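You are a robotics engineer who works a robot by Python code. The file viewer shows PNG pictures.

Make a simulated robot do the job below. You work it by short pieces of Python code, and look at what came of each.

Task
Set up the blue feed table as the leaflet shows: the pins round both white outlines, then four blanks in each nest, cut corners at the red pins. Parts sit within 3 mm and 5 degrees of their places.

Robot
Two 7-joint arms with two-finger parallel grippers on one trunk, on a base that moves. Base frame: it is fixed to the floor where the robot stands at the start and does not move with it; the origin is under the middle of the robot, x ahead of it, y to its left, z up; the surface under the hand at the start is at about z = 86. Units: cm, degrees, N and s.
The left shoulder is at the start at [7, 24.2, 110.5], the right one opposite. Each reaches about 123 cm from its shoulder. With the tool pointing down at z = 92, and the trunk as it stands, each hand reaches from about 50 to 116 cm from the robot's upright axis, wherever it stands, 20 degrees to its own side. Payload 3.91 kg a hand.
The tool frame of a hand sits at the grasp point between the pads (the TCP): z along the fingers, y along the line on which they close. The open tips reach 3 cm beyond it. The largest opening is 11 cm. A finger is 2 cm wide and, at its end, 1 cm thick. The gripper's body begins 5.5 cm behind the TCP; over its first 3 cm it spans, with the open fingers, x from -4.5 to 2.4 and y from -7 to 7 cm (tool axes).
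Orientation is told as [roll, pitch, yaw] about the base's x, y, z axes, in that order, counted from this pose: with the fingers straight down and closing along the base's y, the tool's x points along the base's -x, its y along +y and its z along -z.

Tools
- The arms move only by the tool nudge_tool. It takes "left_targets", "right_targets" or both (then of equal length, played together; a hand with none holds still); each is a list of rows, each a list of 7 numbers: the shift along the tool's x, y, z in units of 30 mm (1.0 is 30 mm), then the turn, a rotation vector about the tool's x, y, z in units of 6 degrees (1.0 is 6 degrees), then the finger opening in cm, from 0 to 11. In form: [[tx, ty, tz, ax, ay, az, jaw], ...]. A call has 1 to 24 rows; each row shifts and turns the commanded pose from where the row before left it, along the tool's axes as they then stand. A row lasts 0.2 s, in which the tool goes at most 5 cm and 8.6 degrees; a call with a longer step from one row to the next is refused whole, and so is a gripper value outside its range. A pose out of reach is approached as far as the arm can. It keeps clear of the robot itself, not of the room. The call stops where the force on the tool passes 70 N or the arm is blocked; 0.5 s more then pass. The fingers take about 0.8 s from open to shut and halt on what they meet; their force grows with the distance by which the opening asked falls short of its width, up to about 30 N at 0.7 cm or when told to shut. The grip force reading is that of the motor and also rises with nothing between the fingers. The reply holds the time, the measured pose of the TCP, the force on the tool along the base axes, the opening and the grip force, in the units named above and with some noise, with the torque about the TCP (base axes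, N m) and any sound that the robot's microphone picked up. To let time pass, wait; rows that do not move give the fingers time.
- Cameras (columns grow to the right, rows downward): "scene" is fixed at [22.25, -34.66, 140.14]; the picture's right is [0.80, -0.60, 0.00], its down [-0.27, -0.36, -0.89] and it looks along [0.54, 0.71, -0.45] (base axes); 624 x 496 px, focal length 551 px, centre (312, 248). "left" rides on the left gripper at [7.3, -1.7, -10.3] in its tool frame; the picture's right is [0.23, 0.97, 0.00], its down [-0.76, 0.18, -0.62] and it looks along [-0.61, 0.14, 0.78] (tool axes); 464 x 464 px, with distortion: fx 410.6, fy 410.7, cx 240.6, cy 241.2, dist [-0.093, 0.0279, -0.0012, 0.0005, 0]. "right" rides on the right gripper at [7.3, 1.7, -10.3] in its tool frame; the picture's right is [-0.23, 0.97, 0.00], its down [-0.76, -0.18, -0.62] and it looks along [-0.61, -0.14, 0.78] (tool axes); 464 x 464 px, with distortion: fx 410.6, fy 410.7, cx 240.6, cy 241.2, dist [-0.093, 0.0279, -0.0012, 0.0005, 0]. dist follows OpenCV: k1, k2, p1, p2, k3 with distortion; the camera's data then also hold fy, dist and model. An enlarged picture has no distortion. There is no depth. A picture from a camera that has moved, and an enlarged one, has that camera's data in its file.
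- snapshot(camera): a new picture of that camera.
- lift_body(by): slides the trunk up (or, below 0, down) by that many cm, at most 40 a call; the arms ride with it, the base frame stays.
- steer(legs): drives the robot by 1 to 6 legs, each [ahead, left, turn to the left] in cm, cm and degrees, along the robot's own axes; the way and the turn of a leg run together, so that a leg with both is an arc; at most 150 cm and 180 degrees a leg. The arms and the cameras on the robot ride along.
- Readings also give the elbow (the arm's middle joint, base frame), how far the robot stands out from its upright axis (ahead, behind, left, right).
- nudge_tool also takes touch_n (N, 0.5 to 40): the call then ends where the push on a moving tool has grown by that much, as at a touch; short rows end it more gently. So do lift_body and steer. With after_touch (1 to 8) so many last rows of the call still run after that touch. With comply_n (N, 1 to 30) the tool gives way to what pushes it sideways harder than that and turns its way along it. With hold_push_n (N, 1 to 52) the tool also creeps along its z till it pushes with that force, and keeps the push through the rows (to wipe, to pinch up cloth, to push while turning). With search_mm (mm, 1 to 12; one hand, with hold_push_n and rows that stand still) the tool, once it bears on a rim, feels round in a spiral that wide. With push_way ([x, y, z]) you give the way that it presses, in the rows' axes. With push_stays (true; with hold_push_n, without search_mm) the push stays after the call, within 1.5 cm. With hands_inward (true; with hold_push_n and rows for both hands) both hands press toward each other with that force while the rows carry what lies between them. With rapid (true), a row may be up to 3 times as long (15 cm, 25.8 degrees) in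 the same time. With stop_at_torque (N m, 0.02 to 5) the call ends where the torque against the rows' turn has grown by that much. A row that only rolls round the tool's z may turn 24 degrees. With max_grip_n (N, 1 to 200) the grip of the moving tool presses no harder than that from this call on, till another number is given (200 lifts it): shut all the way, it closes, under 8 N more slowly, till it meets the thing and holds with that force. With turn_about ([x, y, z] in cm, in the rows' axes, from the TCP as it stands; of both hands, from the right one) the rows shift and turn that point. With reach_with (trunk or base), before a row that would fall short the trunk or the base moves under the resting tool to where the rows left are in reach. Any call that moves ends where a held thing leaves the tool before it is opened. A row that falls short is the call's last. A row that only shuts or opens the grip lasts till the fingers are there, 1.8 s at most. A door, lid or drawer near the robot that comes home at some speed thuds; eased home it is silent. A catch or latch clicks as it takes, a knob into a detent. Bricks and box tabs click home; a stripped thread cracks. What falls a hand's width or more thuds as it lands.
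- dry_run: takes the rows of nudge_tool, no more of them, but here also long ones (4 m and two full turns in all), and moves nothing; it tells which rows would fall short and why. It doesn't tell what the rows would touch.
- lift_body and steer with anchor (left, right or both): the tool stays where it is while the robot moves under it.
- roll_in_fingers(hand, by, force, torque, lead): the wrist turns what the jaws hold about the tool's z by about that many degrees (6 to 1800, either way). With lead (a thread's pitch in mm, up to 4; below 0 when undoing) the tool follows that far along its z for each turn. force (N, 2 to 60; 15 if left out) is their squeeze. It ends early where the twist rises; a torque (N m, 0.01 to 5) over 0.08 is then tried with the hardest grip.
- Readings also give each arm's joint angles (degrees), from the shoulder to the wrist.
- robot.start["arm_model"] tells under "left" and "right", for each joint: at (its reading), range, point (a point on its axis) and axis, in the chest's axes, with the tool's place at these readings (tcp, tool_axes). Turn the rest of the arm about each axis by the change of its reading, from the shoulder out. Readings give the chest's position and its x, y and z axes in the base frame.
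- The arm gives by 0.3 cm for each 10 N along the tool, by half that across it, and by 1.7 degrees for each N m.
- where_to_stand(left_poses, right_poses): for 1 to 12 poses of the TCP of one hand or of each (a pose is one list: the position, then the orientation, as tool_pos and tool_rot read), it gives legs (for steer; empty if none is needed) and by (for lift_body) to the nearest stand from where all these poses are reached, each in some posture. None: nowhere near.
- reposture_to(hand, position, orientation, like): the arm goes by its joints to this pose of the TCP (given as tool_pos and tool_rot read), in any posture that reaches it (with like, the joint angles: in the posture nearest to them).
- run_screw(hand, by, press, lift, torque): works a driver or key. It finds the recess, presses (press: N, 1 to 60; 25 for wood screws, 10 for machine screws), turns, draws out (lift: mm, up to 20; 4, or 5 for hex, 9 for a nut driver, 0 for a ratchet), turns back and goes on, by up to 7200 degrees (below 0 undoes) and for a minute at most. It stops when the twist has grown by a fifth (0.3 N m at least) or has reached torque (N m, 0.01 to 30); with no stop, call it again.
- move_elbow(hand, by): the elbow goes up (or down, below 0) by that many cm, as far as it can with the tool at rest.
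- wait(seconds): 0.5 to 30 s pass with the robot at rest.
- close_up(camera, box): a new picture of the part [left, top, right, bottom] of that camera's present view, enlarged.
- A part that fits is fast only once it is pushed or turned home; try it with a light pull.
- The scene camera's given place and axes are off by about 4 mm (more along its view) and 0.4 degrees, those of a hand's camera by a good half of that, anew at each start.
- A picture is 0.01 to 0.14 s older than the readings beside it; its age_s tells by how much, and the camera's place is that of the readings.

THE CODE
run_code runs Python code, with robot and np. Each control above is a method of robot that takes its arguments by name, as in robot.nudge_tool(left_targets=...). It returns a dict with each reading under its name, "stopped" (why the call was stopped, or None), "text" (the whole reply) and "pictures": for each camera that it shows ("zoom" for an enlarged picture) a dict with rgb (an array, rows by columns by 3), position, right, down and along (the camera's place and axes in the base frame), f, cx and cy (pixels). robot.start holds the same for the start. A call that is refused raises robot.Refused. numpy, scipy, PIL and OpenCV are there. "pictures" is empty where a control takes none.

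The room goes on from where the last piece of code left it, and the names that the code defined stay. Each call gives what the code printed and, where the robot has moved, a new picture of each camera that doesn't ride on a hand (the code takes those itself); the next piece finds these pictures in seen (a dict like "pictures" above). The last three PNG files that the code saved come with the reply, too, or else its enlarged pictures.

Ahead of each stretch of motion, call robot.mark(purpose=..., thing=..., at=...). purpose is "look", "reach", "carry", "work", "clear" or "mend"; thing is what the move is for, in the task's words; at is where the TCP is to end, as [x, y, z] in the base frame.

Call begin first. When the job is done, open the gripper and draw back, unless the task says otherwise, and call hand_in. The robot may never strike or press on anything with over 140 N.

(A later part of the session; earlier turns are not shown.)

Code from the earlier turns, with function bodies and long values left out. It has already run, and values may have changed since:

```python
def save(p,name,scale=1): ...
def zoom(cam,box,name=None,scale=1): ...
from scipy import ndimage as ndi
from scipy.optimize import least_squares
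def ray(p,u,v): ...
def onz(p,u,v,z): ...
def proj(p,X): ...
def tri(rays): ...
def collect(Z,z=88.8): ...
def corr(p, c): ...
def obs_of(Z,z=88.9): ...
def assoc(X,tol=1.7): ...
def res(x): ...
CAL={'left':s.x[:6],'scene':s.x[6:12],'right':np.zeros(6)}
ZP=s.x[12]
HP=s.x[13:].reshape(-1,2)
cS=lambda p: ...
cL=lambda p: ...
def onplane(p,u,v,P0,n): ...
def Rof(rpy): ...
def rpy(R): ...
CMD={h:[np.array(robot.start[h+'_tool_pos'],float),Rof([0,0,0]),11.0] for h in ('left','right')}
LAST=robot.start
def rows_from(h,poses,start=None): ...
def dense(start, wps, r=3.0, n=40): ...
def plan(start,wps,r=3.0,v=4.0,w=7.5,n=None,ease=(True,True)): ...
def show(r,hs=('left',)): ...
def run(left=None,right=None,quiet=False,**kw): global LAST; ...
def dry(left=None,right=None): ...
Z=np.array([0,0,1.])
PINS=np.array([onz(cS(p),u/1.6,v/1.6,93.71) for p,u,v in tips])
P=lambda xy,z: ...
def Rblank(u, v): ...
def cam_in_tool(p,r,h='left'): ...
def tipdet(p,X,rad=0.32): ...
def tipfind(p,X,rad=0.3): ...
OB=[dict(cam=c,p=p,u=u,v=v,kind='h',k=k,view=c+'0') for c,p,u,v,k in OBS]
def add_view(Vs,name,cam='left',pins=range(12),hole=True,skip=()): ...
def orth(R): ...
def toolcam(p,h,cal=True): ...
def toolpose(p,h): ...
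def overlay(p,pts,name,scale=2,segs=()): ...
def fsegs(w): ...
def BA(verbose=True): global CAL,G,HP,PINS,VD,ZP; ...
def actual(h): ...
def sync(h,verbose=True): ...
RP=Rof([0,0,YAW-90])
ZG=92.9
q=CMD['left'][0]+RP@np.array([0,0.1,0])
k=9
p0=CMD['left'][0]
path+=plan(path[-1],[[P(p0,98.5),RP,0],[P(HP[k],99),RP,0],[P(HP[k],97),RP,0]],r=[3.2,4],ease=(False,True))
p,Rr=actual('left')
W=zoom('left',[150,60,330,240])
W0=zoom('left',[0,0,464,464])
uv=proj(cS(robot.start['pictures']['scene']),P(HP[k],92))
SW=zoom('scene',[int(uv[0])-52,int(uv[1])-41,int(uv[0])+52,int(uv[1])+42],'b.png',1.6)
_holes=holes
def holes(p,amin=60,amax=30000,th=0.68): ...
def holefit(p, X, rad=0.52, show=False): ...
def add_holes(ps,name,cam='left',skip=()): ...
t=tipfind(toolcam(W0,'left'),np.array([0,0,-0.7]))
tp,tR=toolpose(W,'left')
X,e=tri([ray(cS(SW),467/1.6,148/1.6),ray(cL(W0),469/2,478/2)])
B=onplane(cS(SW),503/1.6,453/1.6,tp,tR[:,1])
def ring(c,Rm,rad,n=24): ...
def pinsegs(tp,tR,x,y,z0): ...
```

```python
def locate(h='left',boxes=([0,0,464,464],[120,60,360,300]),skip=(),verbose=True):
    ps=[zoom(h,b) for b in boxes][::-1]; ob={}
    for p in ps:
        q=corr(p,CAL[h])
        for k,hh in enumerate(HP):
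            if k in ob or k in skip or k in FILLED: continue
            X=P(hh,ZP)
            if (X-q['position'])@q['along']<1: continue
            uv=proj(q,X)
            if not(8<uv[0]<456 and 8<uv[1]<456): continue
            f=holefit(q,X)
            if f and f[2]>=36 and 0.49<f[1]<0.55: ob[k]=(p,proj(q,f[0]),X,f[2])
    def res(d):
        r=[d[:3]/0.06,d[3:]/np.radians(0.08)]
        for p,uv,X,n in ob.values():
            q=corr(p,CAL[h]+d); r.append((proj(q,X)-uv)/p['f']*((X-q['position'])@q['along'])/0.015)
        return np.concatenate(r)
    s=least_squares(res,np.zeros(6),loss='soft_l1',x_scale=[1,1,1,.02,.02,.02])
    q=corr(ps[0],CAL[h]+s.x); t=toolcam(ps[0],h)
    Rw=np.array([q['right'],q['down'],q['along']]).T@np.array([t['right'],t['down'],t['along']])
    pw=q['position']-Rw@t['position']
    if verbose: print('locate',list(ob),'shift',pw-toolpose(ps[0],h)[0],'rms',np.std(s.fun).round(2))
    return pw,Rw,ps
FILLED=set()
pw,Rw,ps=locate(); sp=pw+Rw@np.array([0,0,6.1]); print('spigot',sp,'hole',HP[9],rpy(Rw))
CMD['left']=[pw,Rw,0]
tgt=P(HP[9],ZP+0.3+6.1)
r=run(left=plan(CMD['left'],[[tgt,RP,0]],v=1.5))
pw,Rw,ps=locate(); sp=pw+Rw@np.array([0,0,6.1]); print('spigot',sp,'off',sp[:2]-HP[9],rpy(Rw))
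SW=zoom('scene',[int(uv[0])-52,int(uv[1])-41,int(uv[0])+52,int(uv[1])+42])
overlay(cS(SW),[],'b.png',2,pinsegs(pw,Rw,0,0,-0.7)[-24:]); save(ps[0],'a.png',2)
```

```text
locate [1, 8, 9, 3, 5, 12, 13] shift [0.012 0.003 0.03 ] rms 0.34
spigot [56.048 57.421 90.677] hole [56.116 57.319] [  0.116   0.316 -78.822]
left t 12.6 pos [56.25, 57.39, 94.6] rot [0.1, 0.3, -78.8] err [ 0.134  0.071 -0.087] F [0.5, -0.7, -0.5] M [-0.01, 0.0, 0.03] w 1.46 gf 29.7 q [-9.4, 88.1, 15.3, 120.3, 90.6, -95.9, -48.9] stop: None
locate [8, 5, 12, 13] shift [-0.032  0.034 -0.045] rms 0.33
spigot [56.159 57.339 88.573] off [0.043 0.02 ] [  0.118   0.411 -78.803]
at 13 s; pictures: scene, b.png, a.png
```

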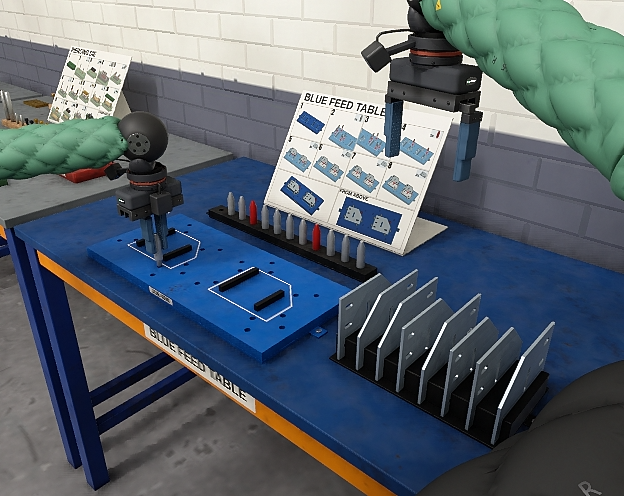

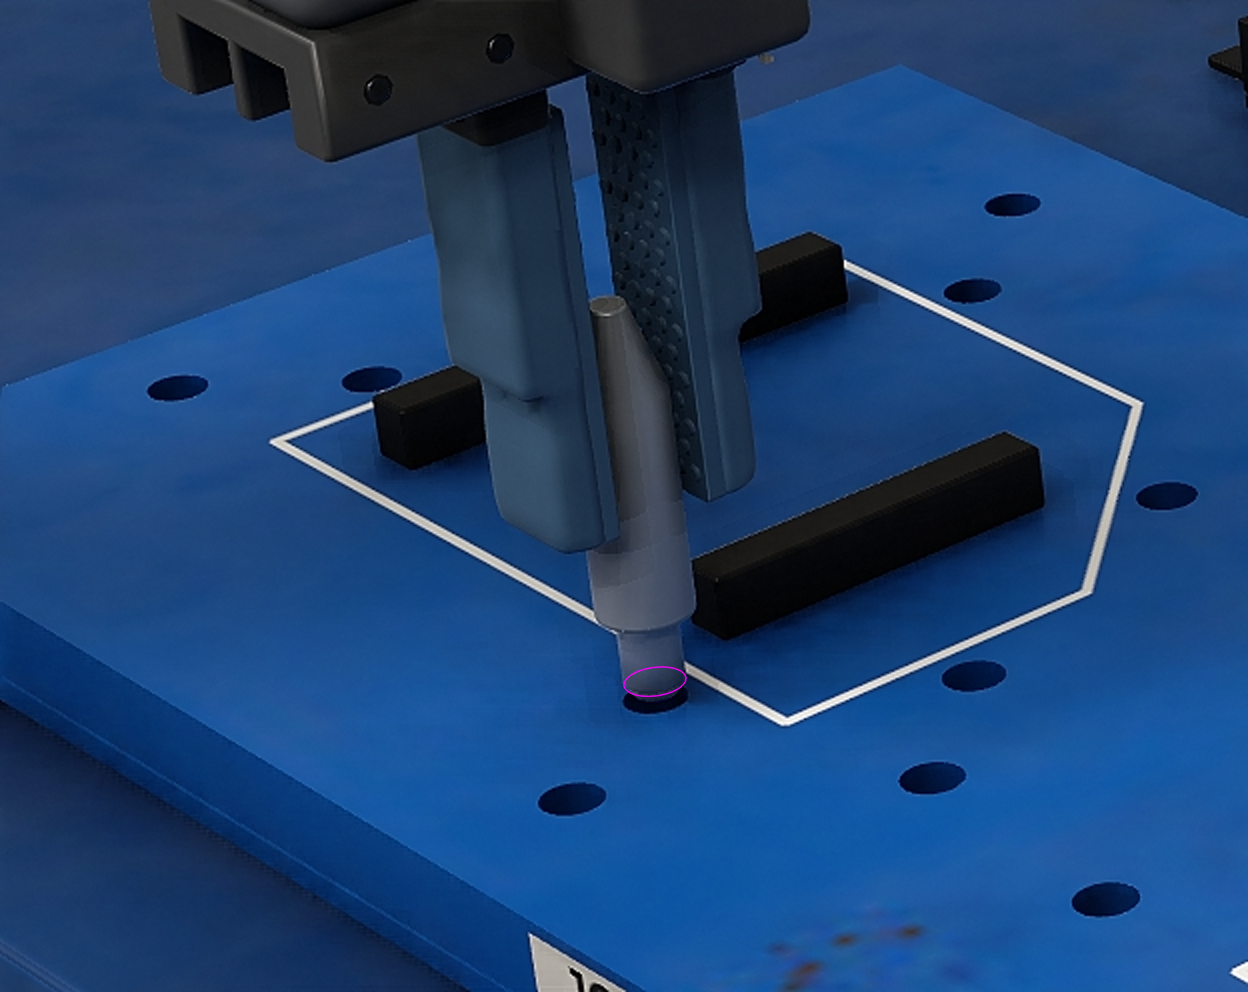

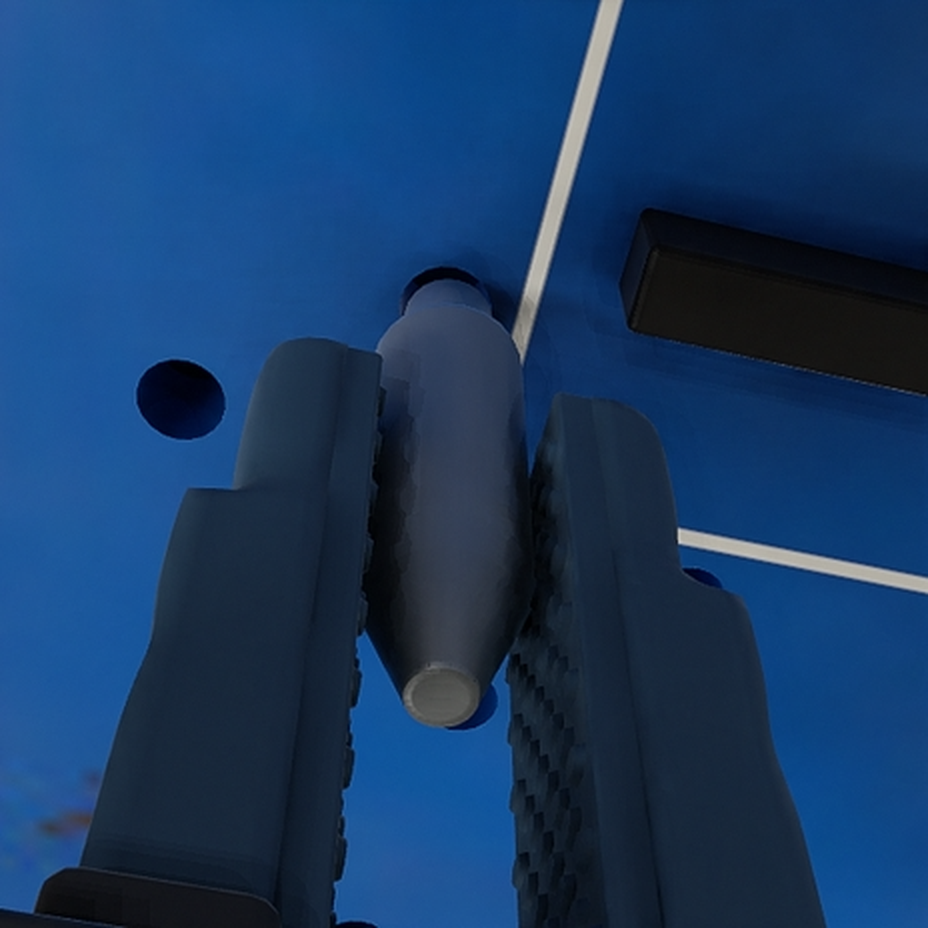

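```python
p0=CMD['left'][0]+[-0.03,-0.01,0]
r=run(left=[[p0-[0,0,d],RP,0] for d in (0.35,0.75,1.2,1.6,1.9)],touch_n=6)
pw,Rw,ps=locate(); print(pw,rpy(Rw),'shoulder above plate',pw[2]-4.8-ZP)
SW=zoom('scene',[int(uv[0])-52,int(uv[1])-41,int(uv[0])+52,int(uv[1])+42],'b.png',1.5)
```

```text
STOP clock: 14.4
left_tool_pos: [56.16, 57.47, 93.18]
left_tool_rot: [-0.2, -0.1, -78.8]
left_wrist_force: [-0.8, -1.0, 0.7]
left_moment: [-0.05, 0.05, 0.03]
left_grip_width: 1.46
left_finger_force: 30.8
left_joint angles: [-9.9, 87.4, 14.5, 120.2, 89.7, -95.0, -49.2]
left_elbow: [10.09, 78.31, 108.34]
right_tool_pos: [76.84, 11.37, 119.82]
right_tool_rot: [-0.2, 0.0, 0.0]
right_wrist_force: [0.5, 0.6, 0.3]
right_moment: [0.0, 0.01, -0.01]
right_grip_width: 11.03
right_finger_force: 0.1
right_joint angles: [103.4, 13.6, -76.5, 83.7, -78.7, 107.4, -106.7]
right_elbow: [58.68, -33.4, 123.63]
left joints allow a turn about the tool's z of: [120.0, -220.0]
trunk travel left (down, up): [-55.0, 39.0]
robot x, y, heading: [0.32, 0.16, 0.0]
stands out: [82.5, 27.0, 87.2, 41.6]
chest position: [0.91, 0.5, 110.39]
chest axes: [[1.0, 0.0001, -0.0081], [-0.0001, 1.0, -0.0044], [0.0081, 0.0044, 1.0]]
stopped in row 5 (left hand): the force on the tool changed by as much as was asked; the commanded pose now lies on the row's line, as far along as the tool got
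left t 14.4 pos [56.16, 57.47, 93.18] rot [-0.2, -0.1, -78.8] err [0. 0. 0.] F [-0.8, -1.0, 0.7] M [-0.05, 0.05, 0.03] w 1.46 gf 30.8 q [-9.9, 87.4, 14.5, 120.2, 89.7, -95.0, -49.2] stop: stopped in row 5 (left hand): the force on the tool changed by as much as was asked; the commanded pose now lies on the row's line, as far along as the tool got
locate [8, 10, 12, 13] shift [ 0.023 -0.078 -0.088] rms 0.63
[56.156 57.379 93.137] [ -0.166  -0.079 -78.879] shoulder above plate 0.05028073474620953
at 14 s; pictures: scene, b.png
```

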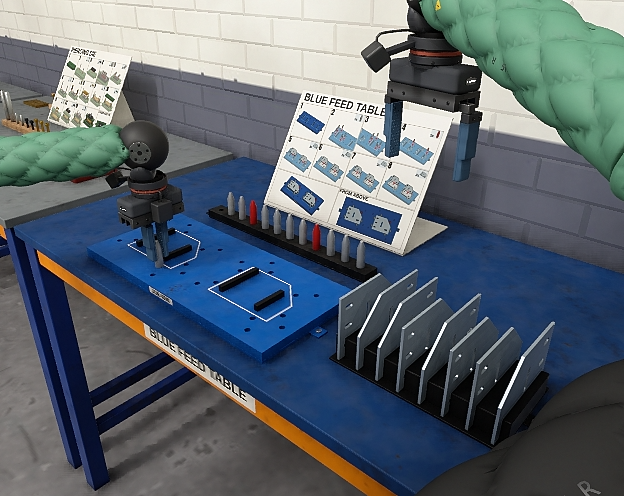

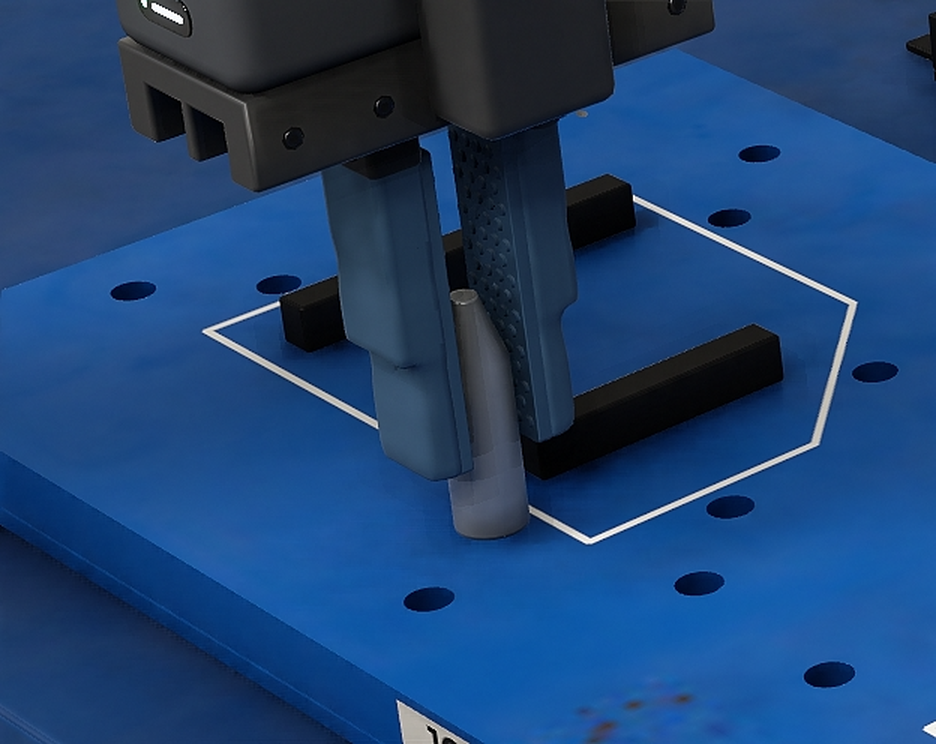

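```python
FILLED.add(9); CMD['left']=[pw,Rw,0]
OPEN=3.2
def segdist(a,b,c):
    a,b,c=a[:2],b[:2],c[:2]; t=np.clip((c-a)@(b-a)/((b-a)@(b-a)),0,1); return np.linalg.norm(a+(b-a)*t-c)
def fl(x): return [float(round(v,2)) for v in x]
def release_and_reach(k,thing):
    p0,Rc,_=CMD['left']
    robot.mark(purpose='clear',thing=LASTTHING,at=fl(P(p0,98)))
    run(left=[[p0,Rc,OPEN]],quiet=True)
    robot.mark(purpose='reach',thing=thing,at=fl(P(PINS[k],ZG)))
    path=plan(CMD['left'],[[P(p0,100),RP,OPEN],[P(PINS[k],100),RP,OPEN],[P(PINS[k],ZG),RP,OPEN]],r=[3.5,3.5],v=3.6)
    return run(left=path)
def tip_in_tool(k,z=None):
    W=zoom('left',[150,150,330,330]); tp,tR=toolpose(W,'left')
    z=tp[2]-PINS[k][2] if z is None else z
    return W,z
def redtip(p,X,rad=0.3):
    return None
def pin_offset(k,name='a.png'):
    W,z=tip_in_tool(k); t=tipfind(toolcam(W,'left'),np.array([0,0,z]))
    off=onplane(toolcam(W,'left'),t[0],t[1],[0,0,z],Z) if t else None
    tp,tR=toolpose(W,'left'); pred=tR.T@(PINS[k]-tp)
    print('pin in tool: seen',off,'predicted',pred,'rot',rpy(tR))
    overlay(toolcam(W,'left'),[pred]+([off] if t else []),name,1.5)
    return off,pred,tp,tR
LASTTHING='grey pin'
r=release_and_reach(1,'grey pin')
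off,pred,tp,tR=pin_offset(1)
```

```text
left t 18.0 pos [80.18, 71.66, 93.0] rot [0.2, 0.2, -78.4] err [-0.011  0.135  0.1  ] F [0.1, -0.5, 0.6] M [0.02, -0.01, 0.0] w 3.19 gf 0.1 q [-48.4, 120.9, 27.4, 77.2, 115.8, -70.8, -75.7] stop: None
pin in tool: seen [-0.143  0.044 -0.596] predicted [-0.141 -0.007 -0.597] rot [  0.166   0.267 -78.334]
at 18 s; pictures: scene, a.png
```

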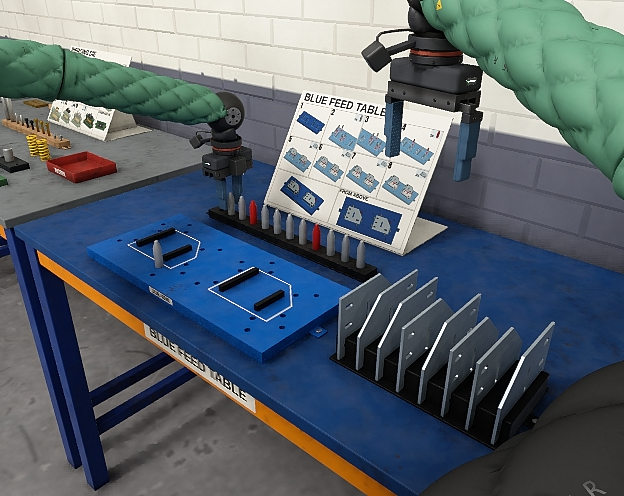

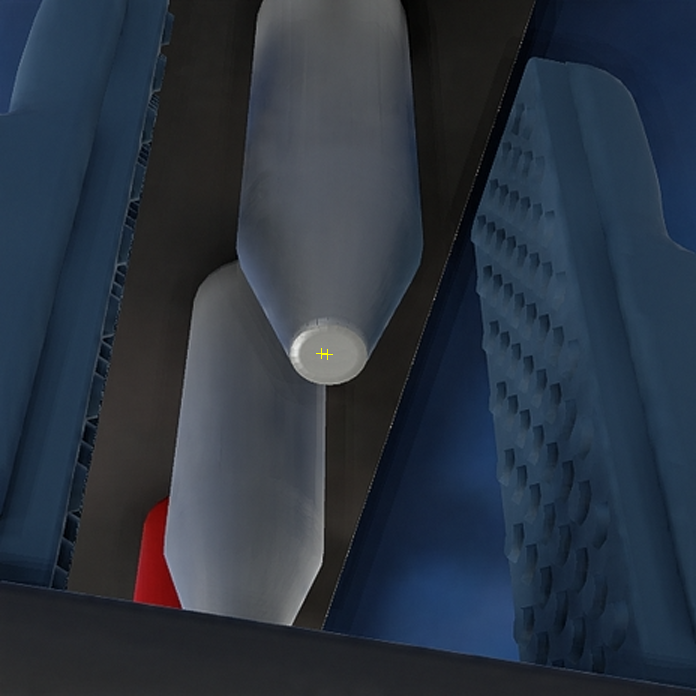

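```python
def grip_pin(k,off,tp,tR):
    global ZT
    CMD['left']=[tp,tR,OPEN]
    q=tp+tR@np.array([off[0],off[1],0])
    run(left=[[q,RP,2.4],[q,RP,0.0]])
    tp,tR=actual('left'); ZT=tp[2]-PINS[k][2]
    print('tip z in tool',ZT)
def carry_pin(k,hole,thing,h=1.0):
    p0=CMD['left'][0]; tg=P(HP[hole],ZP+6.8+ZT+h)
    clear=min([segdist(p0,tg,HP[j]) for j in FILLED]+[99])
    zc=98.6 if clear>3.6 else 101.6
    robot.mark(purpose='carry',thing=thing,at=fl(P(HP[hole],ZP+5.5+ZT)))
    path=plan(CMD['left'],[[p0+[0,0,1.0],RP,0],[p0+[0,0,2.2],RP,0]],r=0.3,v=1.5,ease=(True,False))
    path+=plan(path[-1],[[P(p0,zc),RP,0],[P(tg,zc),RP,0],[tg,RP,0]],r=[3.2,3.0],v=3.6,ease=(False,True))
    print('clear',clear,'zc',zc,'rows',len(path))
    return run(left=path)
def spigotfit(W,zs,rad=0.49):
    t=toolcam(W,'left'); f=W['rgb'][...,0].astype(np.float32); c=np.array([0,0,zs])
    for wd in (0.3,0.1):
        pts=[]; rs=np.linspace(rad-wd,rad+wd,61)
        for a in np.radians(np.linspace(-75,50,40)):
            d=np.array([np.cos(a),np.sin(a),0]); uv=proj(t,c+rs[:,None]*d)-.5
            g=ndi.map_coordinates(f,[uv[:,1],uv[:,0]],order=1)
            gg=-np.gradient(ndi.gaussian_filter1d(g,1.5)); i=int(gg.argmax())
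            if i<3 or i>57 or np.median(g[:8])-np.median(g[-8:])<15: continue
            w=np.clip(gg[i-3:i+4],0,None); pts.append(c+d*(rs[i-3:i+4]@w/w.sum()))
        if len(pts)<10: return None
        pts=np.array(pts)[:,:2]
        s=least_squares(lambda x:np.linalg.norm(pts-x,axis=1)-rad,c[:2],loss='cauchy',f_scale=0.012); c[:2]=s.x
    return c,(np.abs(s.fun)<0.025).sum()
def hover_check(hole):
    pw,Rw,ps=locate(boxes=([0,0,464,464],[120,60,360,300],[180,85,300,205]))
    sf=spigotfit(ps[0],ZT+6.8); print('spigot in tool',sf)
    sl=sf[0] if sf and sf[1]>=20 else np.array([0,0,ZT+6.8])
    sp=pw+Rw@sl; print('spigot off hole',sp[:2]-HP[hole],'height',sp[2]-ZP,'rot',rpy(Rw))
    t=toolcam(ps[0],'left')
    overlay(t,[],'a.png',1.5,ring(sl,np.eye(3),0.49)+ring(Rw.T@(P(HP[hole],ZP)-pw),Rw.T,0.518))
    return pw,Rw,sl
def scene_at(X,name=None,scale=1.3,hw=52):
    uv=proj(cS(robot.start['pictures']['scene']),X); hh=int(hw*496/624)
    x0=int(np.clip(uv[0]-hw,0,624-2*hw)); y0=int(np.clip(uv[1]-hh,0,496-2*hh))
    return zoom('scene',[x0,y0,x0+2*hw,y0+2*hh],name,scale)
grip_pin(1,off,tp,tR); carry_pin(1,11,'grey pin'); pw,Rw,sl=hover_check(11)
SW=scene_at(P(HP[11],92)); overlay(cS(SW),[],'b.png',1.5,ring(pw+Rw@sl,Rw,0.49))
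```

```text
left t 19.2 pos [80.21, 71.49, 92.94] rot [-0.2, -0.1, -78.3] err [-0.033 -0.047 -0.041] F [-0.9, 0.8, 0.1] M [0.01, -0.01, 0.02] w 1.48 gf 29.6 q [-48.7, 121.0, 27.6, 76.9, 116.3, -71.2, -76.0] stop: None
tip z in tool -0.6340295514210794
clear 5.064078639516251 zc 98.6 rows 13
left t 22.9 pos [60.74, 54.87, 95.61] rot [-0.3, -0.1, -78.3] err [ 0.154 -0.069  0.157] F [-0.3, 0.5, -0.7] M [0.01, -0.01, 0.01] w 1.47 gf 29.6 q [-19.6, 104.7, 16.1, 116.8, 100.4, -80.0, -47.9] stop: None
locate [11, 5, 10, 8, 12, 13] shift [-0.064  0.057 -0.014] rms 0.41
spigot in tool (array([-0.115,  0.017,  6.166]), np.int64(40))
spigot off hole [-0.018 -0.17 ] height 1.081007964768986 rot [ -0.23   -0.138 -78.274]
at 23 s; pictures: scene, a.png, b.png
```

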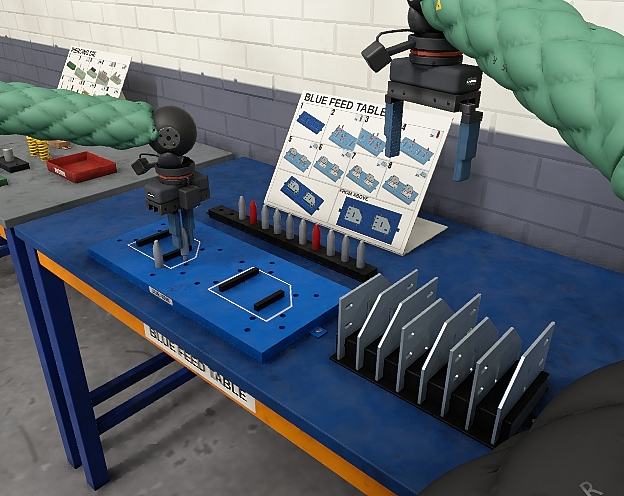

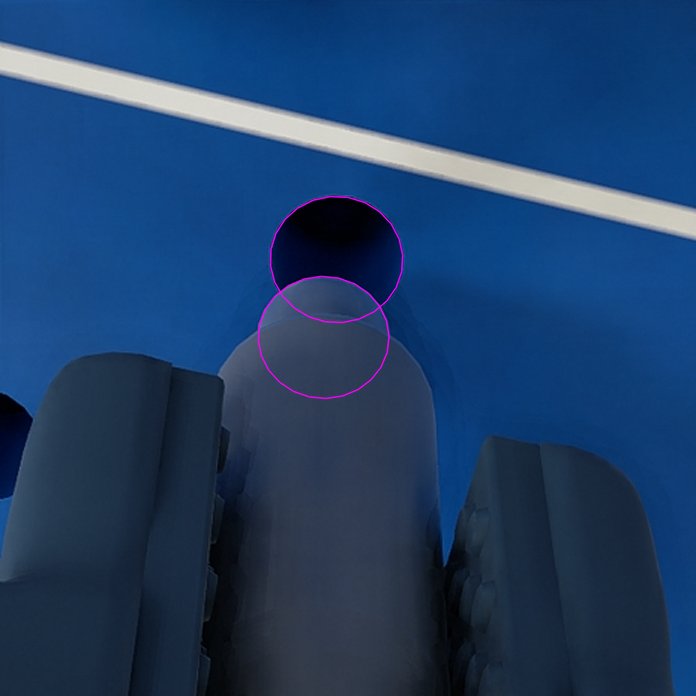

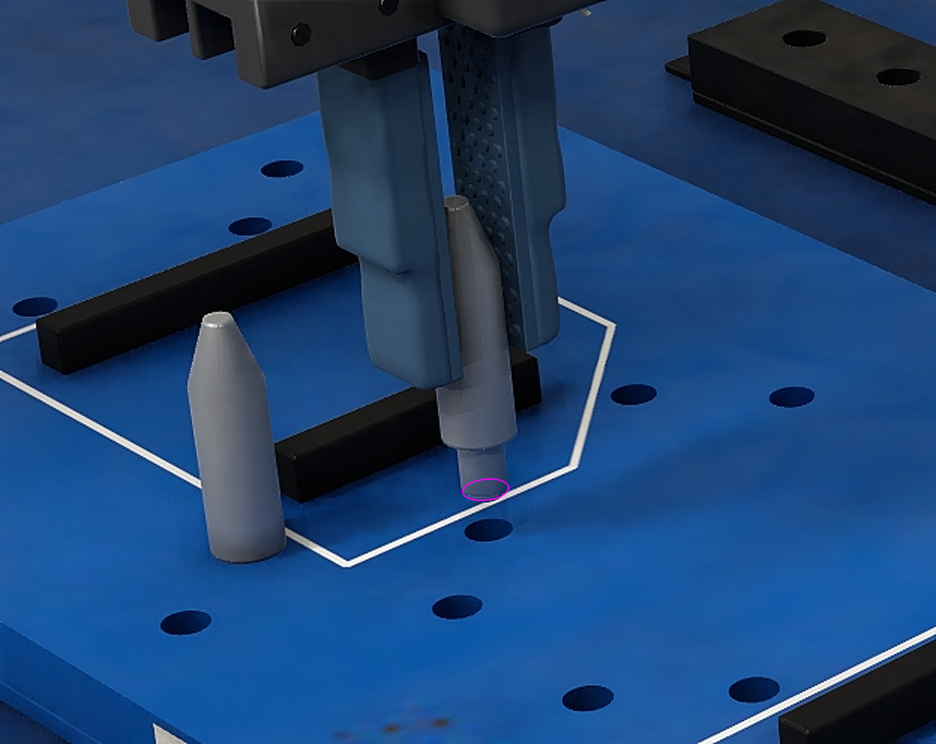

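```python
def hover_check(hole):
    pw,Rw,ps=locate(boxes=([0,0,464,464],[120,60,360,300],[180,85,300,205]))
    sf=spigotfit(ps[0],ZT+6.7); print('spigot in tool',sf)
    sl=sf[0] if sf and sf[1]>=20 else np.array([0,0,ZT+6.7])
    sp=pw+Rw@sl; print('spigot off hole',sp[:2]-HP[hole],'height',sp[2]-ZP,'rot',rpy(Rw))
    t=toolcam(ps[0],'left')
    overlay(t,[],'a.png',1.2,ring(sl,np.eye(3),0.49)+ring(Rw.T@(P(HP[hole],ZP)-pw),Rw.T,0.518))
    return pw,Rw,sl
def insert(hole,pw,Rw,sl):
    CMD['left']=[pw,Rw,0]
    zs=ZP+5.5+ZT; xy=P(HP[hole],0)-RP@np.array([sl[0],sl[1],0])
    zz=[pw[2]-0.3,pw[2]-0.7]+list(np.linspace(pw[2]-0.7,zs-0.3,6)[1:])
    import io,contextlib
    with contextlib.redirect_stdout(io.StringIO()):
        r=run(left=[[P(xy,z),RP,0] for z in zz],touch_n=6,quiet=True)
    show(r)
    pw,Rw,ps=locate(); gap=pw[2]-zs; print('shoulder gap',gap,'xy off',pw[:2]-xy[:2])
    CMD['left']=[pw,Rw,0]
    if gap<0.17: FILLED.add(hole)
    return gap<0.17
pw,Rw,sl=hover_check(11); ok=insert(11,pw,Rw,sl); SW=scene_at(P(HP[11],92),'b.png')
```

```text
locate [11, 5, 10, 8, 12, 13] shift [-0.064  0.057 -0.014] rms 0.41
spigot in tool (array([-0.073,  0.009,  6.066]), np.int64(40))
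spigot off hole [-0.035 -0.13 ] height 1.1810317691610663 rot [ -0.23   -0.137 -78.274]
left t 25.1 pos [60.62, 55.09, 93.12] rot [-0.1, 0.0, -78.9] err [0. 0. 0.] F [-0.4, 1.4, 1.9] M [0.03, 0.0, -0.01] w 1.47 gf 29.4 q [-21.6, 104.7, 15.4, 116.9, 98.8, -77.7, -48.2] stop: stopped in row 7 (left hand): the force on the tool changed by as much as was asked; the commanded pose now lies on the row's line, as far along as the tool got
locate [10, 5, 8, 12, 13] shift [-0.013 -0.034 -0.038] rms 0.46
shoulder gap -0.05564045403745865 xy off [0.039 0.004]
at 25 s; pictures: scene, a.png, b.png
```

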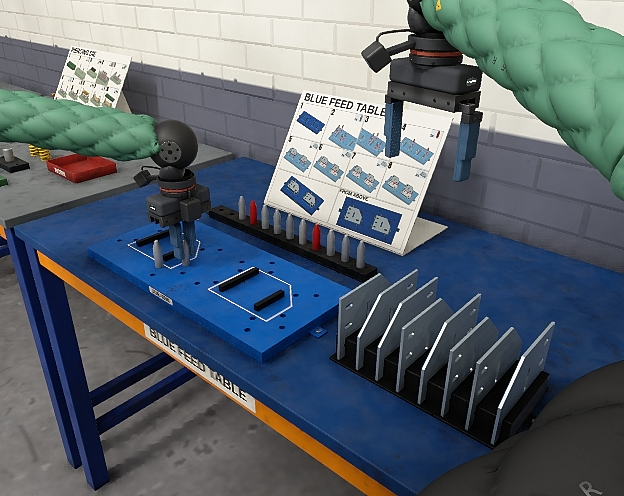

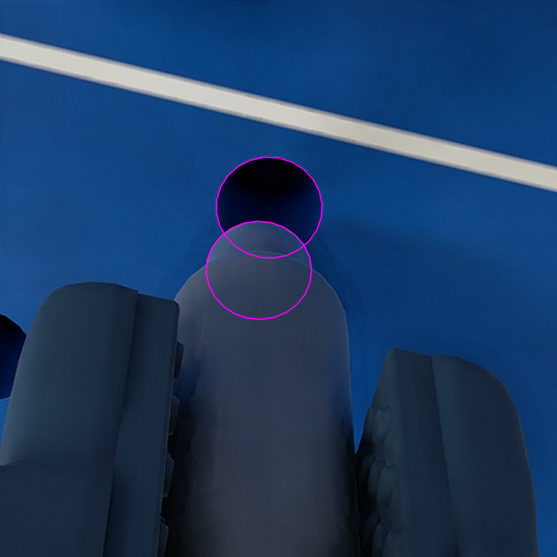

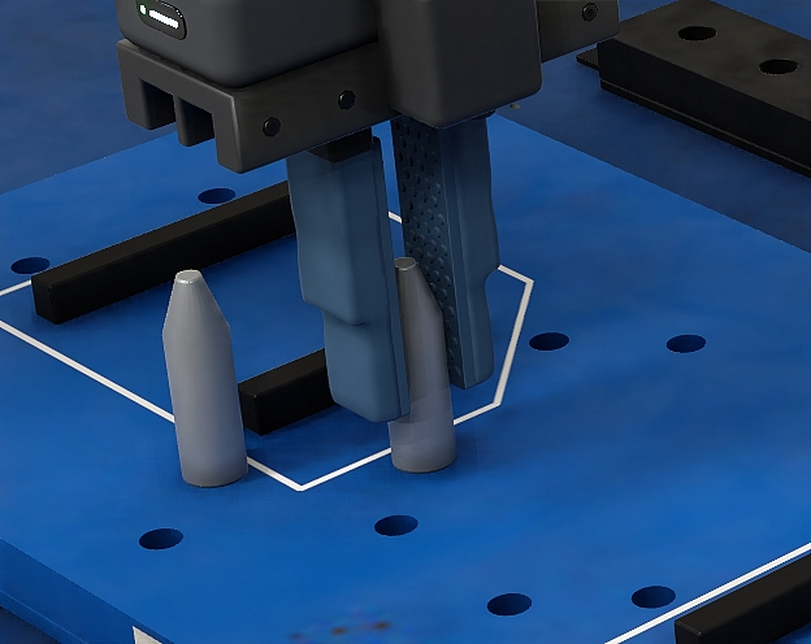

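```python
INRACK=set(range(2,12))
def carry_pin(k,hole,thing,h=1.0):
    INRACK.discard(k)
    p0=CMD['left'][0]; tg=P(HP[hole],ZP+6.8+ZT+h)
    clear=min([segdist(p0,tg,HP[j]) for j in FILLED]+[segdist(p0,tg,PINS[j]) for j in INRACK]+[99])
    zc=98.6 if clear>2.5 else 101.6
    robot.mark(purpose='carry',thing=thing,at=fl(P(HP[hole],ZP+5.5+ZT)))
    path=plan(CMD['left'],[[p0+[0,0,1.0],RP,0],[p0+[0,0,2.2],RP,0]],r=0.3,v=1.5,ease=(True,False))
    path+=plan(path[-1],[[P(p0,zc),RP,0],[P(tg,zc),RP,0],[tg,RP,0]],r=[3.2 if zc<100 else 2.0,2.6 if zc<100 else 2.0],v=3.6 if zc<100 else 3.0,ease=(False,True))
    print('clear',round(clear,2),'zc',zc,'rows',len(path))
    return run(left=path)
def do_pin(k,hole,thing='grey pin'):
    global LASTTHING
    r=release_and_reach(k,thing); LASTTHING=thing
    if r['stopped']: return False
    off,pred,tp,tR=pin_offset(k,None)
    if off is None or np.linalg.norm(off-pred)>0.25:
        if thing=='grey pin': print('pin not where expected'); return False
        off=pred
    grip_pin(k,off,tp,tR)
    if not 1.35<LAST['left_grip_width']<1.6: print('bad grip'); return False
    r=carry_pin(k,hole,thing)
    if r['stopped']: return False
    pw,Rw,sl=hover_check(hole)
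    if np.linalg.norm((pw+Rw@sl)[:2]-HP[hole])>0.45 or np.linalg.norm(sl[:2])>0.3: print('large offset'); return False
    return insert(hole,pw,Rw,sl)
ok=do_pin(2,15); print(ok); SW=scene_at(P(HP[15],92),'b.png')
```

```text
left t 29.2 pos [80.99, 67.87, 92.94] rot [0.2, 0.0, -78.6] err [0.09  0.112 0.04 ] F [0.5, 0.9, -0.6] M [-0.03, -0.01, -0.02] w 3.19 gf 0.1 q [-48.6, 122.3, 28.1, 79.8, 115.9, -70.0, -72.5] stop: None
pin in tool: seen [-0.156  0.08  -0.415] predicted [-0.022  0.03  -0.414] rot [  0.23   -0.044 -78.552]
left t 29.9 pos [81.01, 67.77, 93.0] rot [0.1, 0.0, -78.6] err [ 0.033  0.134 -0.163] F [0.5, 0.1, 0.3] M [0.0, 0.02, 0.01] w 1.45 gf 30.4 q [-48.7, 122.4, 28.2, 79.7, 116.1, -70.1, -72.5] stop: None
tip z in tool -0.5274165014266856
clear 3.68 zc 98.6 rows 12
left t 32.9 pos [56.78, 71.44, 95.37] rot [0.1, 0.0, -78.6] err [-0.014  0.112 -0.19 ] F [0.0, -0.6, -2.0] M [-0.01, -0.01, 0.04] w 1.45 gf 29.9 q [-10.4, 77.9, 26.0, 107.4, 82.4, -107.5, -66.3] stop: None
locate [15, 14, 16, 17, 18, 19] shift [-0.073 -0.     0.075] rms 0.67
spigot in tool (array([ 0.068, -0.008,  6.173]), np.int64(38))
spigot off hole [-0.042  0.046] height 0.9278756170200495 rot [  0.087  -0.058 -78.528]
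left t 34.6 pos [56.92, 71.4, 93.27] rot [0.2, 0.1, -78.6] err [0.105 0.137 0.31 ] F [1.9, 2.3, 4.5] M [0.03, -0.03, 0.02] w 1.45 gf 30.0 q [-11.2, 76.9, 25.2, 107.5, 80.9, -106.1, -66.6] stop: None
locate [14, 16, 17, 19] shift [ 0.073 -0.089  0.024] rms 0.57
shoulder gap -0.017312876665172894 xy off [-0.046  0.026]
True
at 35 s; pictures: scene, a.png, b.png
```

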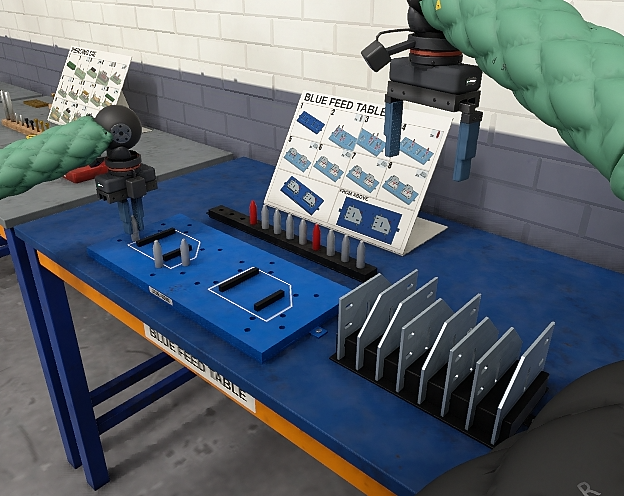

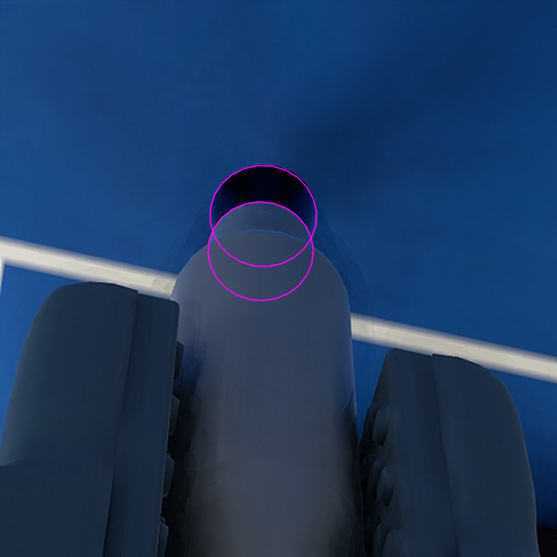

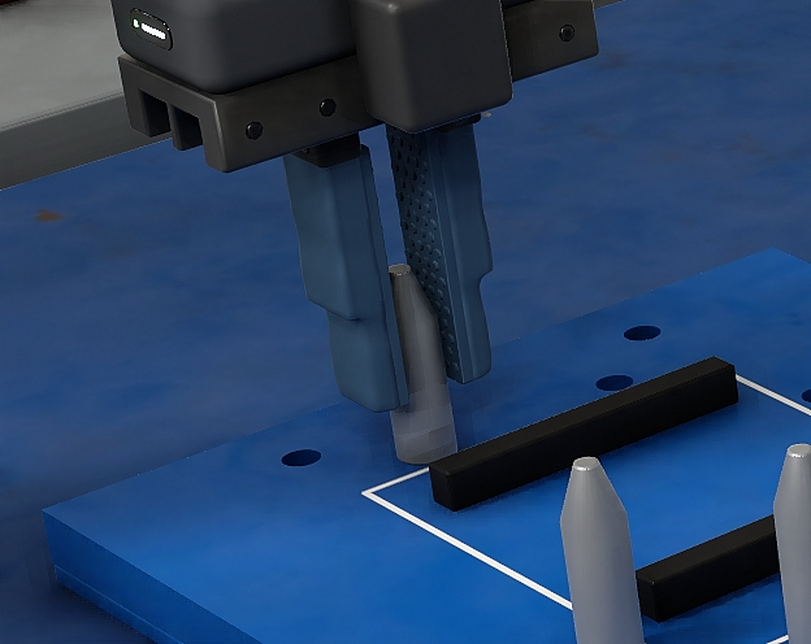

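```python
print(LAST['left_elbow'])
def pin_offset(k,name=None):
    W=zoom('left',[150,150,330,330]); tp,tR=toolpose(W,'left')
    tp=(tp+np.array(LAST['left_tool_pos'])-[0.03,0.04,0.03])/2
    z=tp[2]-PINS[k][2]; t=tipfind(toolcam(W,'left'),np.array([0,0,z]))
    off=onplane(toolcam(W,'left'),t[0],t[1],[0,0,z],Z) if t else None
    pred=tR.T@(PINS[k]-tp)
    print('pin in tool: seen',off,'predicted',pred)
    if name: overlay(toolcam(W,'left'),[pred]+([off] if t else []),name,1.5)
    return off,pred,tp,tR
def grip_pin(k,off,tp,tR):
    global ZT
    CMD['left']=[tp,tR,OPEN]
    q=tp+tR@np.array([off[0],off[1],0])
    r=run(left=[[q,RP,2.4],[q,RP,0.0]])
    t2,_=actual('left'); ZT=(t2[2]+r['left_tool_pos'][2]-0.03+tp[2])/3-PINS[k][2]
    print('tip z in tool',ZT)
ok=do_pin(4,16); print(ok,LAST['left_elbow'])
if ok: ok=do_pin(5,17); print(ok,LAST['left_elbow'])
SW=scene_at(P(HP[12],92)+[-4,5,0],'b.png',1.5,70)
```

```text
[8.43, 77.63, 99.35]
left t 39.7 pos [82.65, 60.25, 92.64] rot [-0.1, -0.1, -78.5] err [ 0.232 -0.093 -0.26 ] F [0.0, 0.1, 0.2] M [-0.01, 0.01, -0.02] w 3.19 gf 0.0 q [-50.2, 126.1, 30.0, 83.6, 116.6, -68.2, -66.0] stop: None
pin in tool: seen [ 0.173 -0.007 -1.044] predicted [ 0.223 -0.054 -1.044]
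left t 40.3 pos [82.53, 60.41, 92.46] rot [0.1, -0.1, -78.7] err [ 0.058  0.11  -0.073] F [0.6, -0.8, -0.2] M [-0.09, -0.03, 0.0] w 1.49 gf 30.3 q [-50.0, 126.0, 29.8, 83.7, 116.3, -68.1, -65.9] stop: None
tip z in tool -1.1108572713716711
clear 2.74 zc 98.6 rows 12
left t 43.3 pos [62.85, 72.78, 94.92] rot [0.1, 0.3, -78.6] err [ 0.188  0.258 -0.056] F [-0.9, -0.9, -1.5] M [0.03, -0.01, 0.0] w 1.48 gf 29.8 q [-15.4, 95.8, 15.2, 99.5, 94.9, -88.5, -67.6] stop: None
locate [18, 19, 14] shift [ 0.031  0.037 -0.046] rms 0.52
spigot in tool (array([ 0.133, -0.021,  5.589]), np.int64(40))
spigot off hole [0.011 0.306] height 1.0919288093136572 rot [ -0.041   0.313 -78.606]
left t 45.6 pos [62.72, 72.51, 92.7] rot [0.0, 0.3, -78.6] err [0. 0. 0.] F [-0.8, 2.4, 1.4] M [0.09, 0.04, 0.01] w 1.48 gf 30.0 q [-16.9, 95.8, 14.4, 99.9, 94.5, -86.3, -67.3] stop: stopped in row 7 (left hand): the force on the tool changed by as much as was asked; the commanded pose now lies on the row's line, as far along as the tool got
locate [18, 19, 14] shift [ 0.014 -0.02  -0.03 ] rms 0.37
shoulder gap 0.0817481546137202 xy off [0.025 0.015]
True [12.44, 77.92, 115.47]
left t 50.6 pos [83.01, 56.83, 93.01] rot [0.3, -0.4, -78.6] err [-0.153  0.213  0.11 ] F [0.6, 0.1, -0.7] M [-0.01, 0.03, -0.01] w 3.19 gf 0.1 q [-50.0, 127.9, 30.4, 85.6, 117.0, -67.2, -63.0] stop: None
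pin in tool: seen [-0.138  0.185 -0.547] predicted [-0.149  0.143 -0.546]
left t 51.3 pos [83.28, 56.73, 93.08] rot [-0.1, 0.1, -78.7] err [0.075 0.097 0.049] F [0.4, -0.6, 1.5] M [-0.06, -0.01, -0.01] w 1.48 gf 29.6 q [-50.3, 128.3, 30.5, 85.0, 117.3, -67.7, -63.2] stop: None
tip z in tool -0.5281488229165774
clear 3.79 zc 98.6 rows 11
left t 54.0 pos [67.13, 68.33, 95.49] rot [-0.1, 0.1, -78.7] err [ 0.141 -0.042 -0.069] F [0.3, 0.2, -0.6] M [0.01, -0.01, 0.02] w 1.47 gf 30.2 q [-26.2, 106.2, 18.9, 98.6, 103.0, -79.6, -64.9] stop: None
locate [17, 18] shift [-0.012  0.099  0.007] rms 0.58
spigot in tool (array([ 0.012, -0.004,  6.172]), np.int64(40))
spigot off hole [ 0.034 -0.173] height 0.9473350451136469 rot [ -0.184   0.152 -78.732]
left t 55.7 pos [67.1, 68.47, 93.18] rot [0.1, -0.4, -78.3] err [0.104 0.109 0.221] F [-0.9, 0.0, 2.7] M [0.02, 0.06, 0.03] w 1.47 gf 30.0 q [-27.7, 105.7, 18.5, 98.5, 102.4, -77.5, -64.7] stop: None
locate [18] shift [0.075 0.034 0.01 ] rms 0.41
shoulder gap -0.07201253934167084 xy off [0.007 0.089]
True [17.54, 75.97, 122.58]
at 56 s; pictures: scene, a.png, b.png
```

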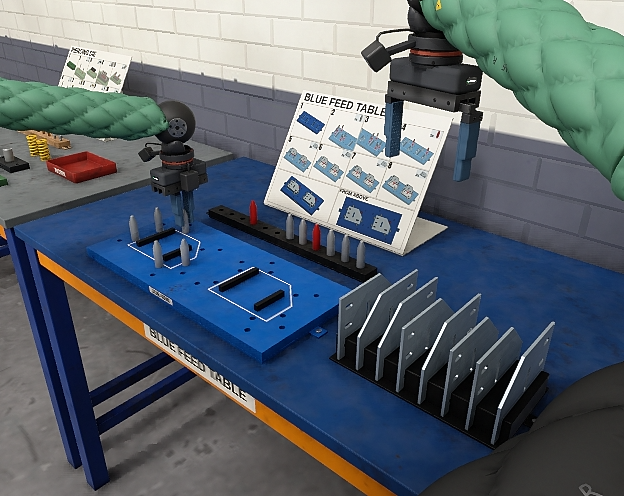

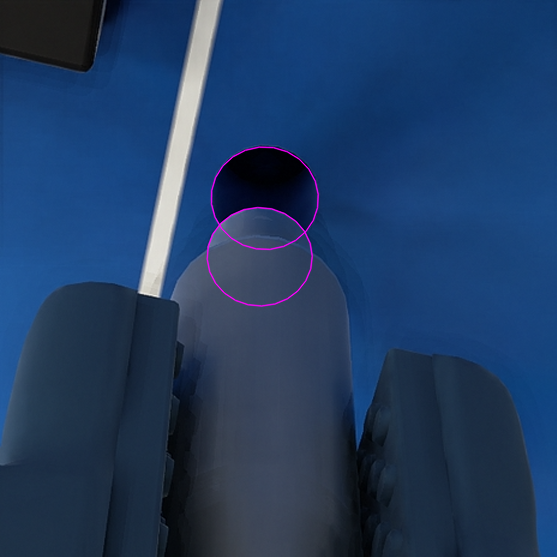

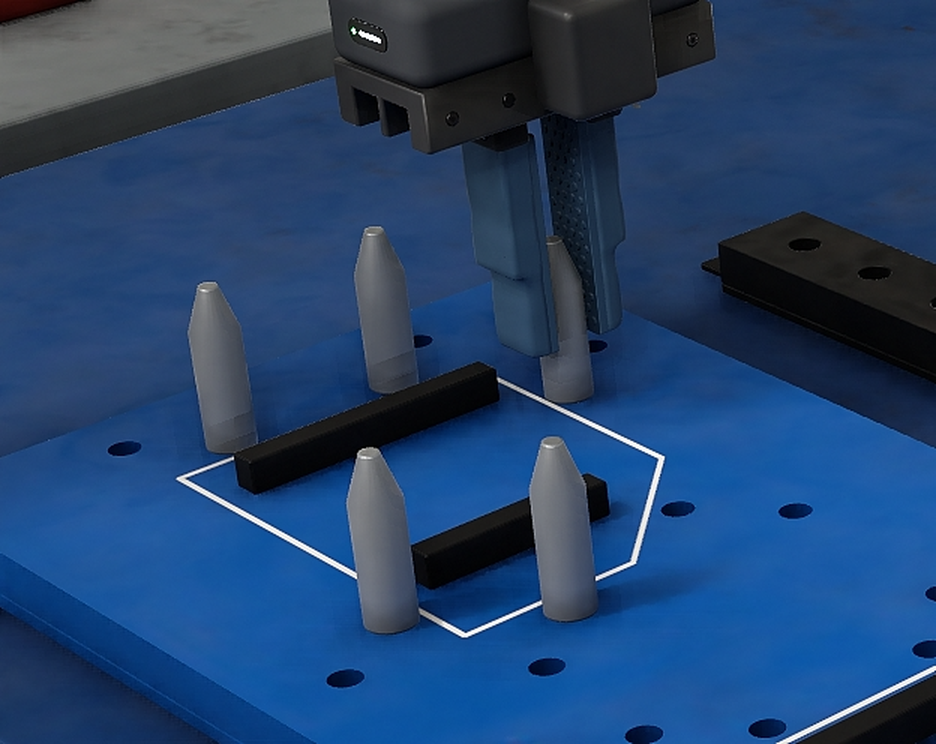

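```python
CMD['left'][0]=CMD['left'][0]-[0,0,0.25]   # the last call ended pressing by 0.25 cm
NV=5
def worldcam(p,h,pw,Rw):
    t=toolcam(p,h); q=dict(t); q['position']=pw+Rw@t['position']
    for a in ('right','down','along'): q[a]=Rw@t[a]
    return q
def hover_check(hole):
    global NV,HT
    pw,Rw,ps=locate(boxes=([0,0,464,464],[120,60,360,300],[180,85,300,205]))
    NV+=1; add_holes(ps,'v%d'%NV,skip=FILLED)
    f=holefit(worldcam(ps[0],'left',pw,Rw),P(HP[hole],ZP)); HT=f[0][:2] if f and f[2]>=25 and abs(f[1]-.518)<.03 else HP[hole]
    print('hole seen',None if not f else (f[0][:2]-HP[hole],f[1],f[2]))
    sf=spigotfit(ps[0],ZT+6.7); print('spigot in tool',sf)
    sl=sf[0] if sf and sf[1]>=20 else np.array([0,0,ZT+6.7])
    sp=pw+Rw@sl; print('spigot off hole',sp[:2]-HT,'height',sp[2]-ZP,'rot',rpy(Rw))
    overlay(toolcam(ps[0],'left'),[],'a.png',1.2,ring(sl,np.eye(3),0.49)+ring(Rw.T@(P(HT,ZP)-pw),Rw.T,0.518))
    return pw,Rw,sl
import io,contextlib
def insert(hole,pw,Rw,sl):
    CMD['left']=[pw,Rw,0]
    zs=ZP+5.5+ZT; xy=P(HT,0)-RP@np.array([sl[0],sl[1],0])
    zz=[pw[2]-0.3,pw[2]-0.7]+list(np.linspace(pw[2]-0.7,zs-0.3,6)[1:])
    with contextlib.redirect_stdout(io.StringIO()):
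        r=run(left=[[P(xy,z),RP,0] for z in zz],touch_n=6,quiet=True)
    show(r)
    pw,Rw,ps=locate(); gap=(pw[2]+r['left_tool_pos'][2]-.03)/2-zs; print('shoulder gap',gap,'xy off',pw[:2]-xy[:2])
    CMD['left']=[P(xy,pw[2] if r['stopped'] else zz[-1]),RP,0]
    if gap<0.2: FILLED.add(hole)
    return gap<0.2
ok=do_pin(6,3); print(ok)
if ok: ok=do_pin(7,4); print(ok)
SW=scene_at(P(HP[4],92),'b.png',1.5,70)
```

```text
left t 59.8 pos [83.8, 52.79, 93.04] rot [0.0, 0.3, -78.6] err [-0.105 -0.116  0.14 ] F [-0.4, 0.1, -0.7] M [-0.01, 0.0, -0.04] w 3.18 gf 0.1 q [-51.1, 130.4, 31.6, 86.7, 117.1, -66.9, -59.8] stop: None
pin in tool: seen [-0.004  0.125 -0.577] predicted [ 0.112  0.15  -0.577]
left t 60.5 pos [84.02, 52.92, 92.93] rot [-0.1, 0.2, -78.6] err [ 0.118  0.131 -0.07 ] F [0.0, 0.4, 0.4] M [-0.03, 0.01, 0.04] w 1.48 gf 30.0 q [-51.2, 130.4, 31.8, 86.3, 117.3, -67.0, -60.0] stop: None
tip z in tool -0.6077294309552741
clear 3.68 zc 98.6 rows 12
left t 64.0 pos [62.16, 45.59, 95.54] rot [-0.2, -0.1, -78.7] err [0.179 0.104 0.061] F [0.4, 0.0, -0.8] M [0.01, 0.0, -0.02] w 1.47 gf 30.1 q [-28.0, 116.5, 20.9, 120.4, 105.7, -70.2, -39.8] stop: None
locate [3, 1, 4, 5, 6, 7] shift [ 0.145 -0.001  0.082] rms 0.63
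v6 {3: [-0.164, 0.035, np.float64(0.517), 47], 1: [-0.145, 0.025, np.float64(0.517), 47], 4: [-0.2, 0.029, np.float64(0.512), 70], 5: [-0.212, 0.016, np.float64(0.514), 71], 6: [-0.208, 0.046, np.float64(0.514), 65], 7: [-0.229, 0.039, np.float64(0.513), 58]}
hole seen (array([-0.001,  0.002]), np.float64(0.5195625453965277), np.int64(47))
spigot in tool (array([-0.006, -0.009,  6.092]), np.int64(36))
spigot off hole [0.156 0.053] height 1.1725815517573608 rot [ -0.02   -0.097 -78.624]
left t 66.2 pos [61.99, 45.51, 93.15] rot [-0.2, -0.2, -78.7] err [0. 0. 0.] F [0.6, -0.7, -0.2] M [-0.02, -0.02, -0.03] w 1.47 gf 30.6 q [-29.8, 116.4, 20.3, 120.7, 104.0, -68.1, -39.2] stop: stopped in row 7 (left hand): the force on the tool changed by as much as was asked; the commanded pose now lies on the row's line, as far along as the tool got
locate [1, 4, 5, 6] shift [0.092 0.095 0.006] rms 0.61
shoulder gap -0.02208583567168887 xy off [0.015 0.045]
True
left t 70.4 pos [84.45, 49.24, 92.87] rot [0.2, 0.1, -78.7] err [-0.2   0.08 -0.03] F [0.6, -1.0, 1.8] M [-0.01, -0.01, 0.0] w 3.17 gf 0.1 q [-51.8, 132.5, 32.5, 87.9, 117.6, -65.7, -56.9] stop: None
pin in tool: seen [-0.037  0.181 -0.719] predicted [-0.019  0.19  -0.718]
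left t 71.1 pos [84.61, 49.32, 92.88] rot [-0.2, -0.3, -78.2] err [-0.038  0.177  0.021] F [0.7, 0.4, 2.3] M [0.01, 0.03, -0.01] w 1.5 gf 29.8 q [-52.1, 132.6, 32.8, 87.2, 118.3, -66.2, -57.1] stop: None
tip z in tool -0.7037760548597873
clear 3.8 zc 98.6 rows 11
left t 74.4 pos [68.15, 46.66, 95.53] rot [-0.2, -0.3, -78.2] err [ 0.287 -0.006  0.147] F [0.4, 0.0, -0.9] M [0.0, 0.02, 0.03] w 1.5 gf 30.2 q [-34.3, 121.0, 24.3, 112.4, 109.2, -68.1, -44.0] stop: None
locate [4, 5, 7, 1] shift [ 0.03   0.213 -0.014] rms 0.94
v7 {4: [-0.03, -0.228, np.float64(0.521), 45], 5: [-0.03, -0.223, np.float64(0.52), 72], 7: [-0.019, -0.235, np.float64(0.519), 72], 1: [-0.029, -0.221, np.float64(0.518), 71]}
hole seen (array([-0.003, -0.003]), np.float64(0.5210228530100584), np.int64(45))
spigot in tool (array([0.007, 0.004, 5.996]), np.int64(39))
spigot off hole [0.099 0.083] height 1.2141308648478741 rot [ -0.203  -0.229 -78.168]
left t 76.5 pos [68.0, 46.61, 93.21] rot [0.0, 0.5, -78.7] err [0. 0. 0.] F [-0.6, 3.0, 0.0] M [0.15, -0.01, 0.03] w 1.49 gf 30.5 q [-36.0, 121.4, 23.7, 112.9, 107.3, -66.1, -43.2] stop: stopped in row 7 (left hand): the force on the tool changed by as much as was asked; the commanded pose now lies on the row's line, as far along as the tool got
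locate [5, 7, 1] shift [-0.029 -0.002 -0.107] rms 0.56
shoulder gap 0.11276400028593514 xy off [0.008 0.015]
True
at 76 s; pictures: scene, a.png, b.png
```

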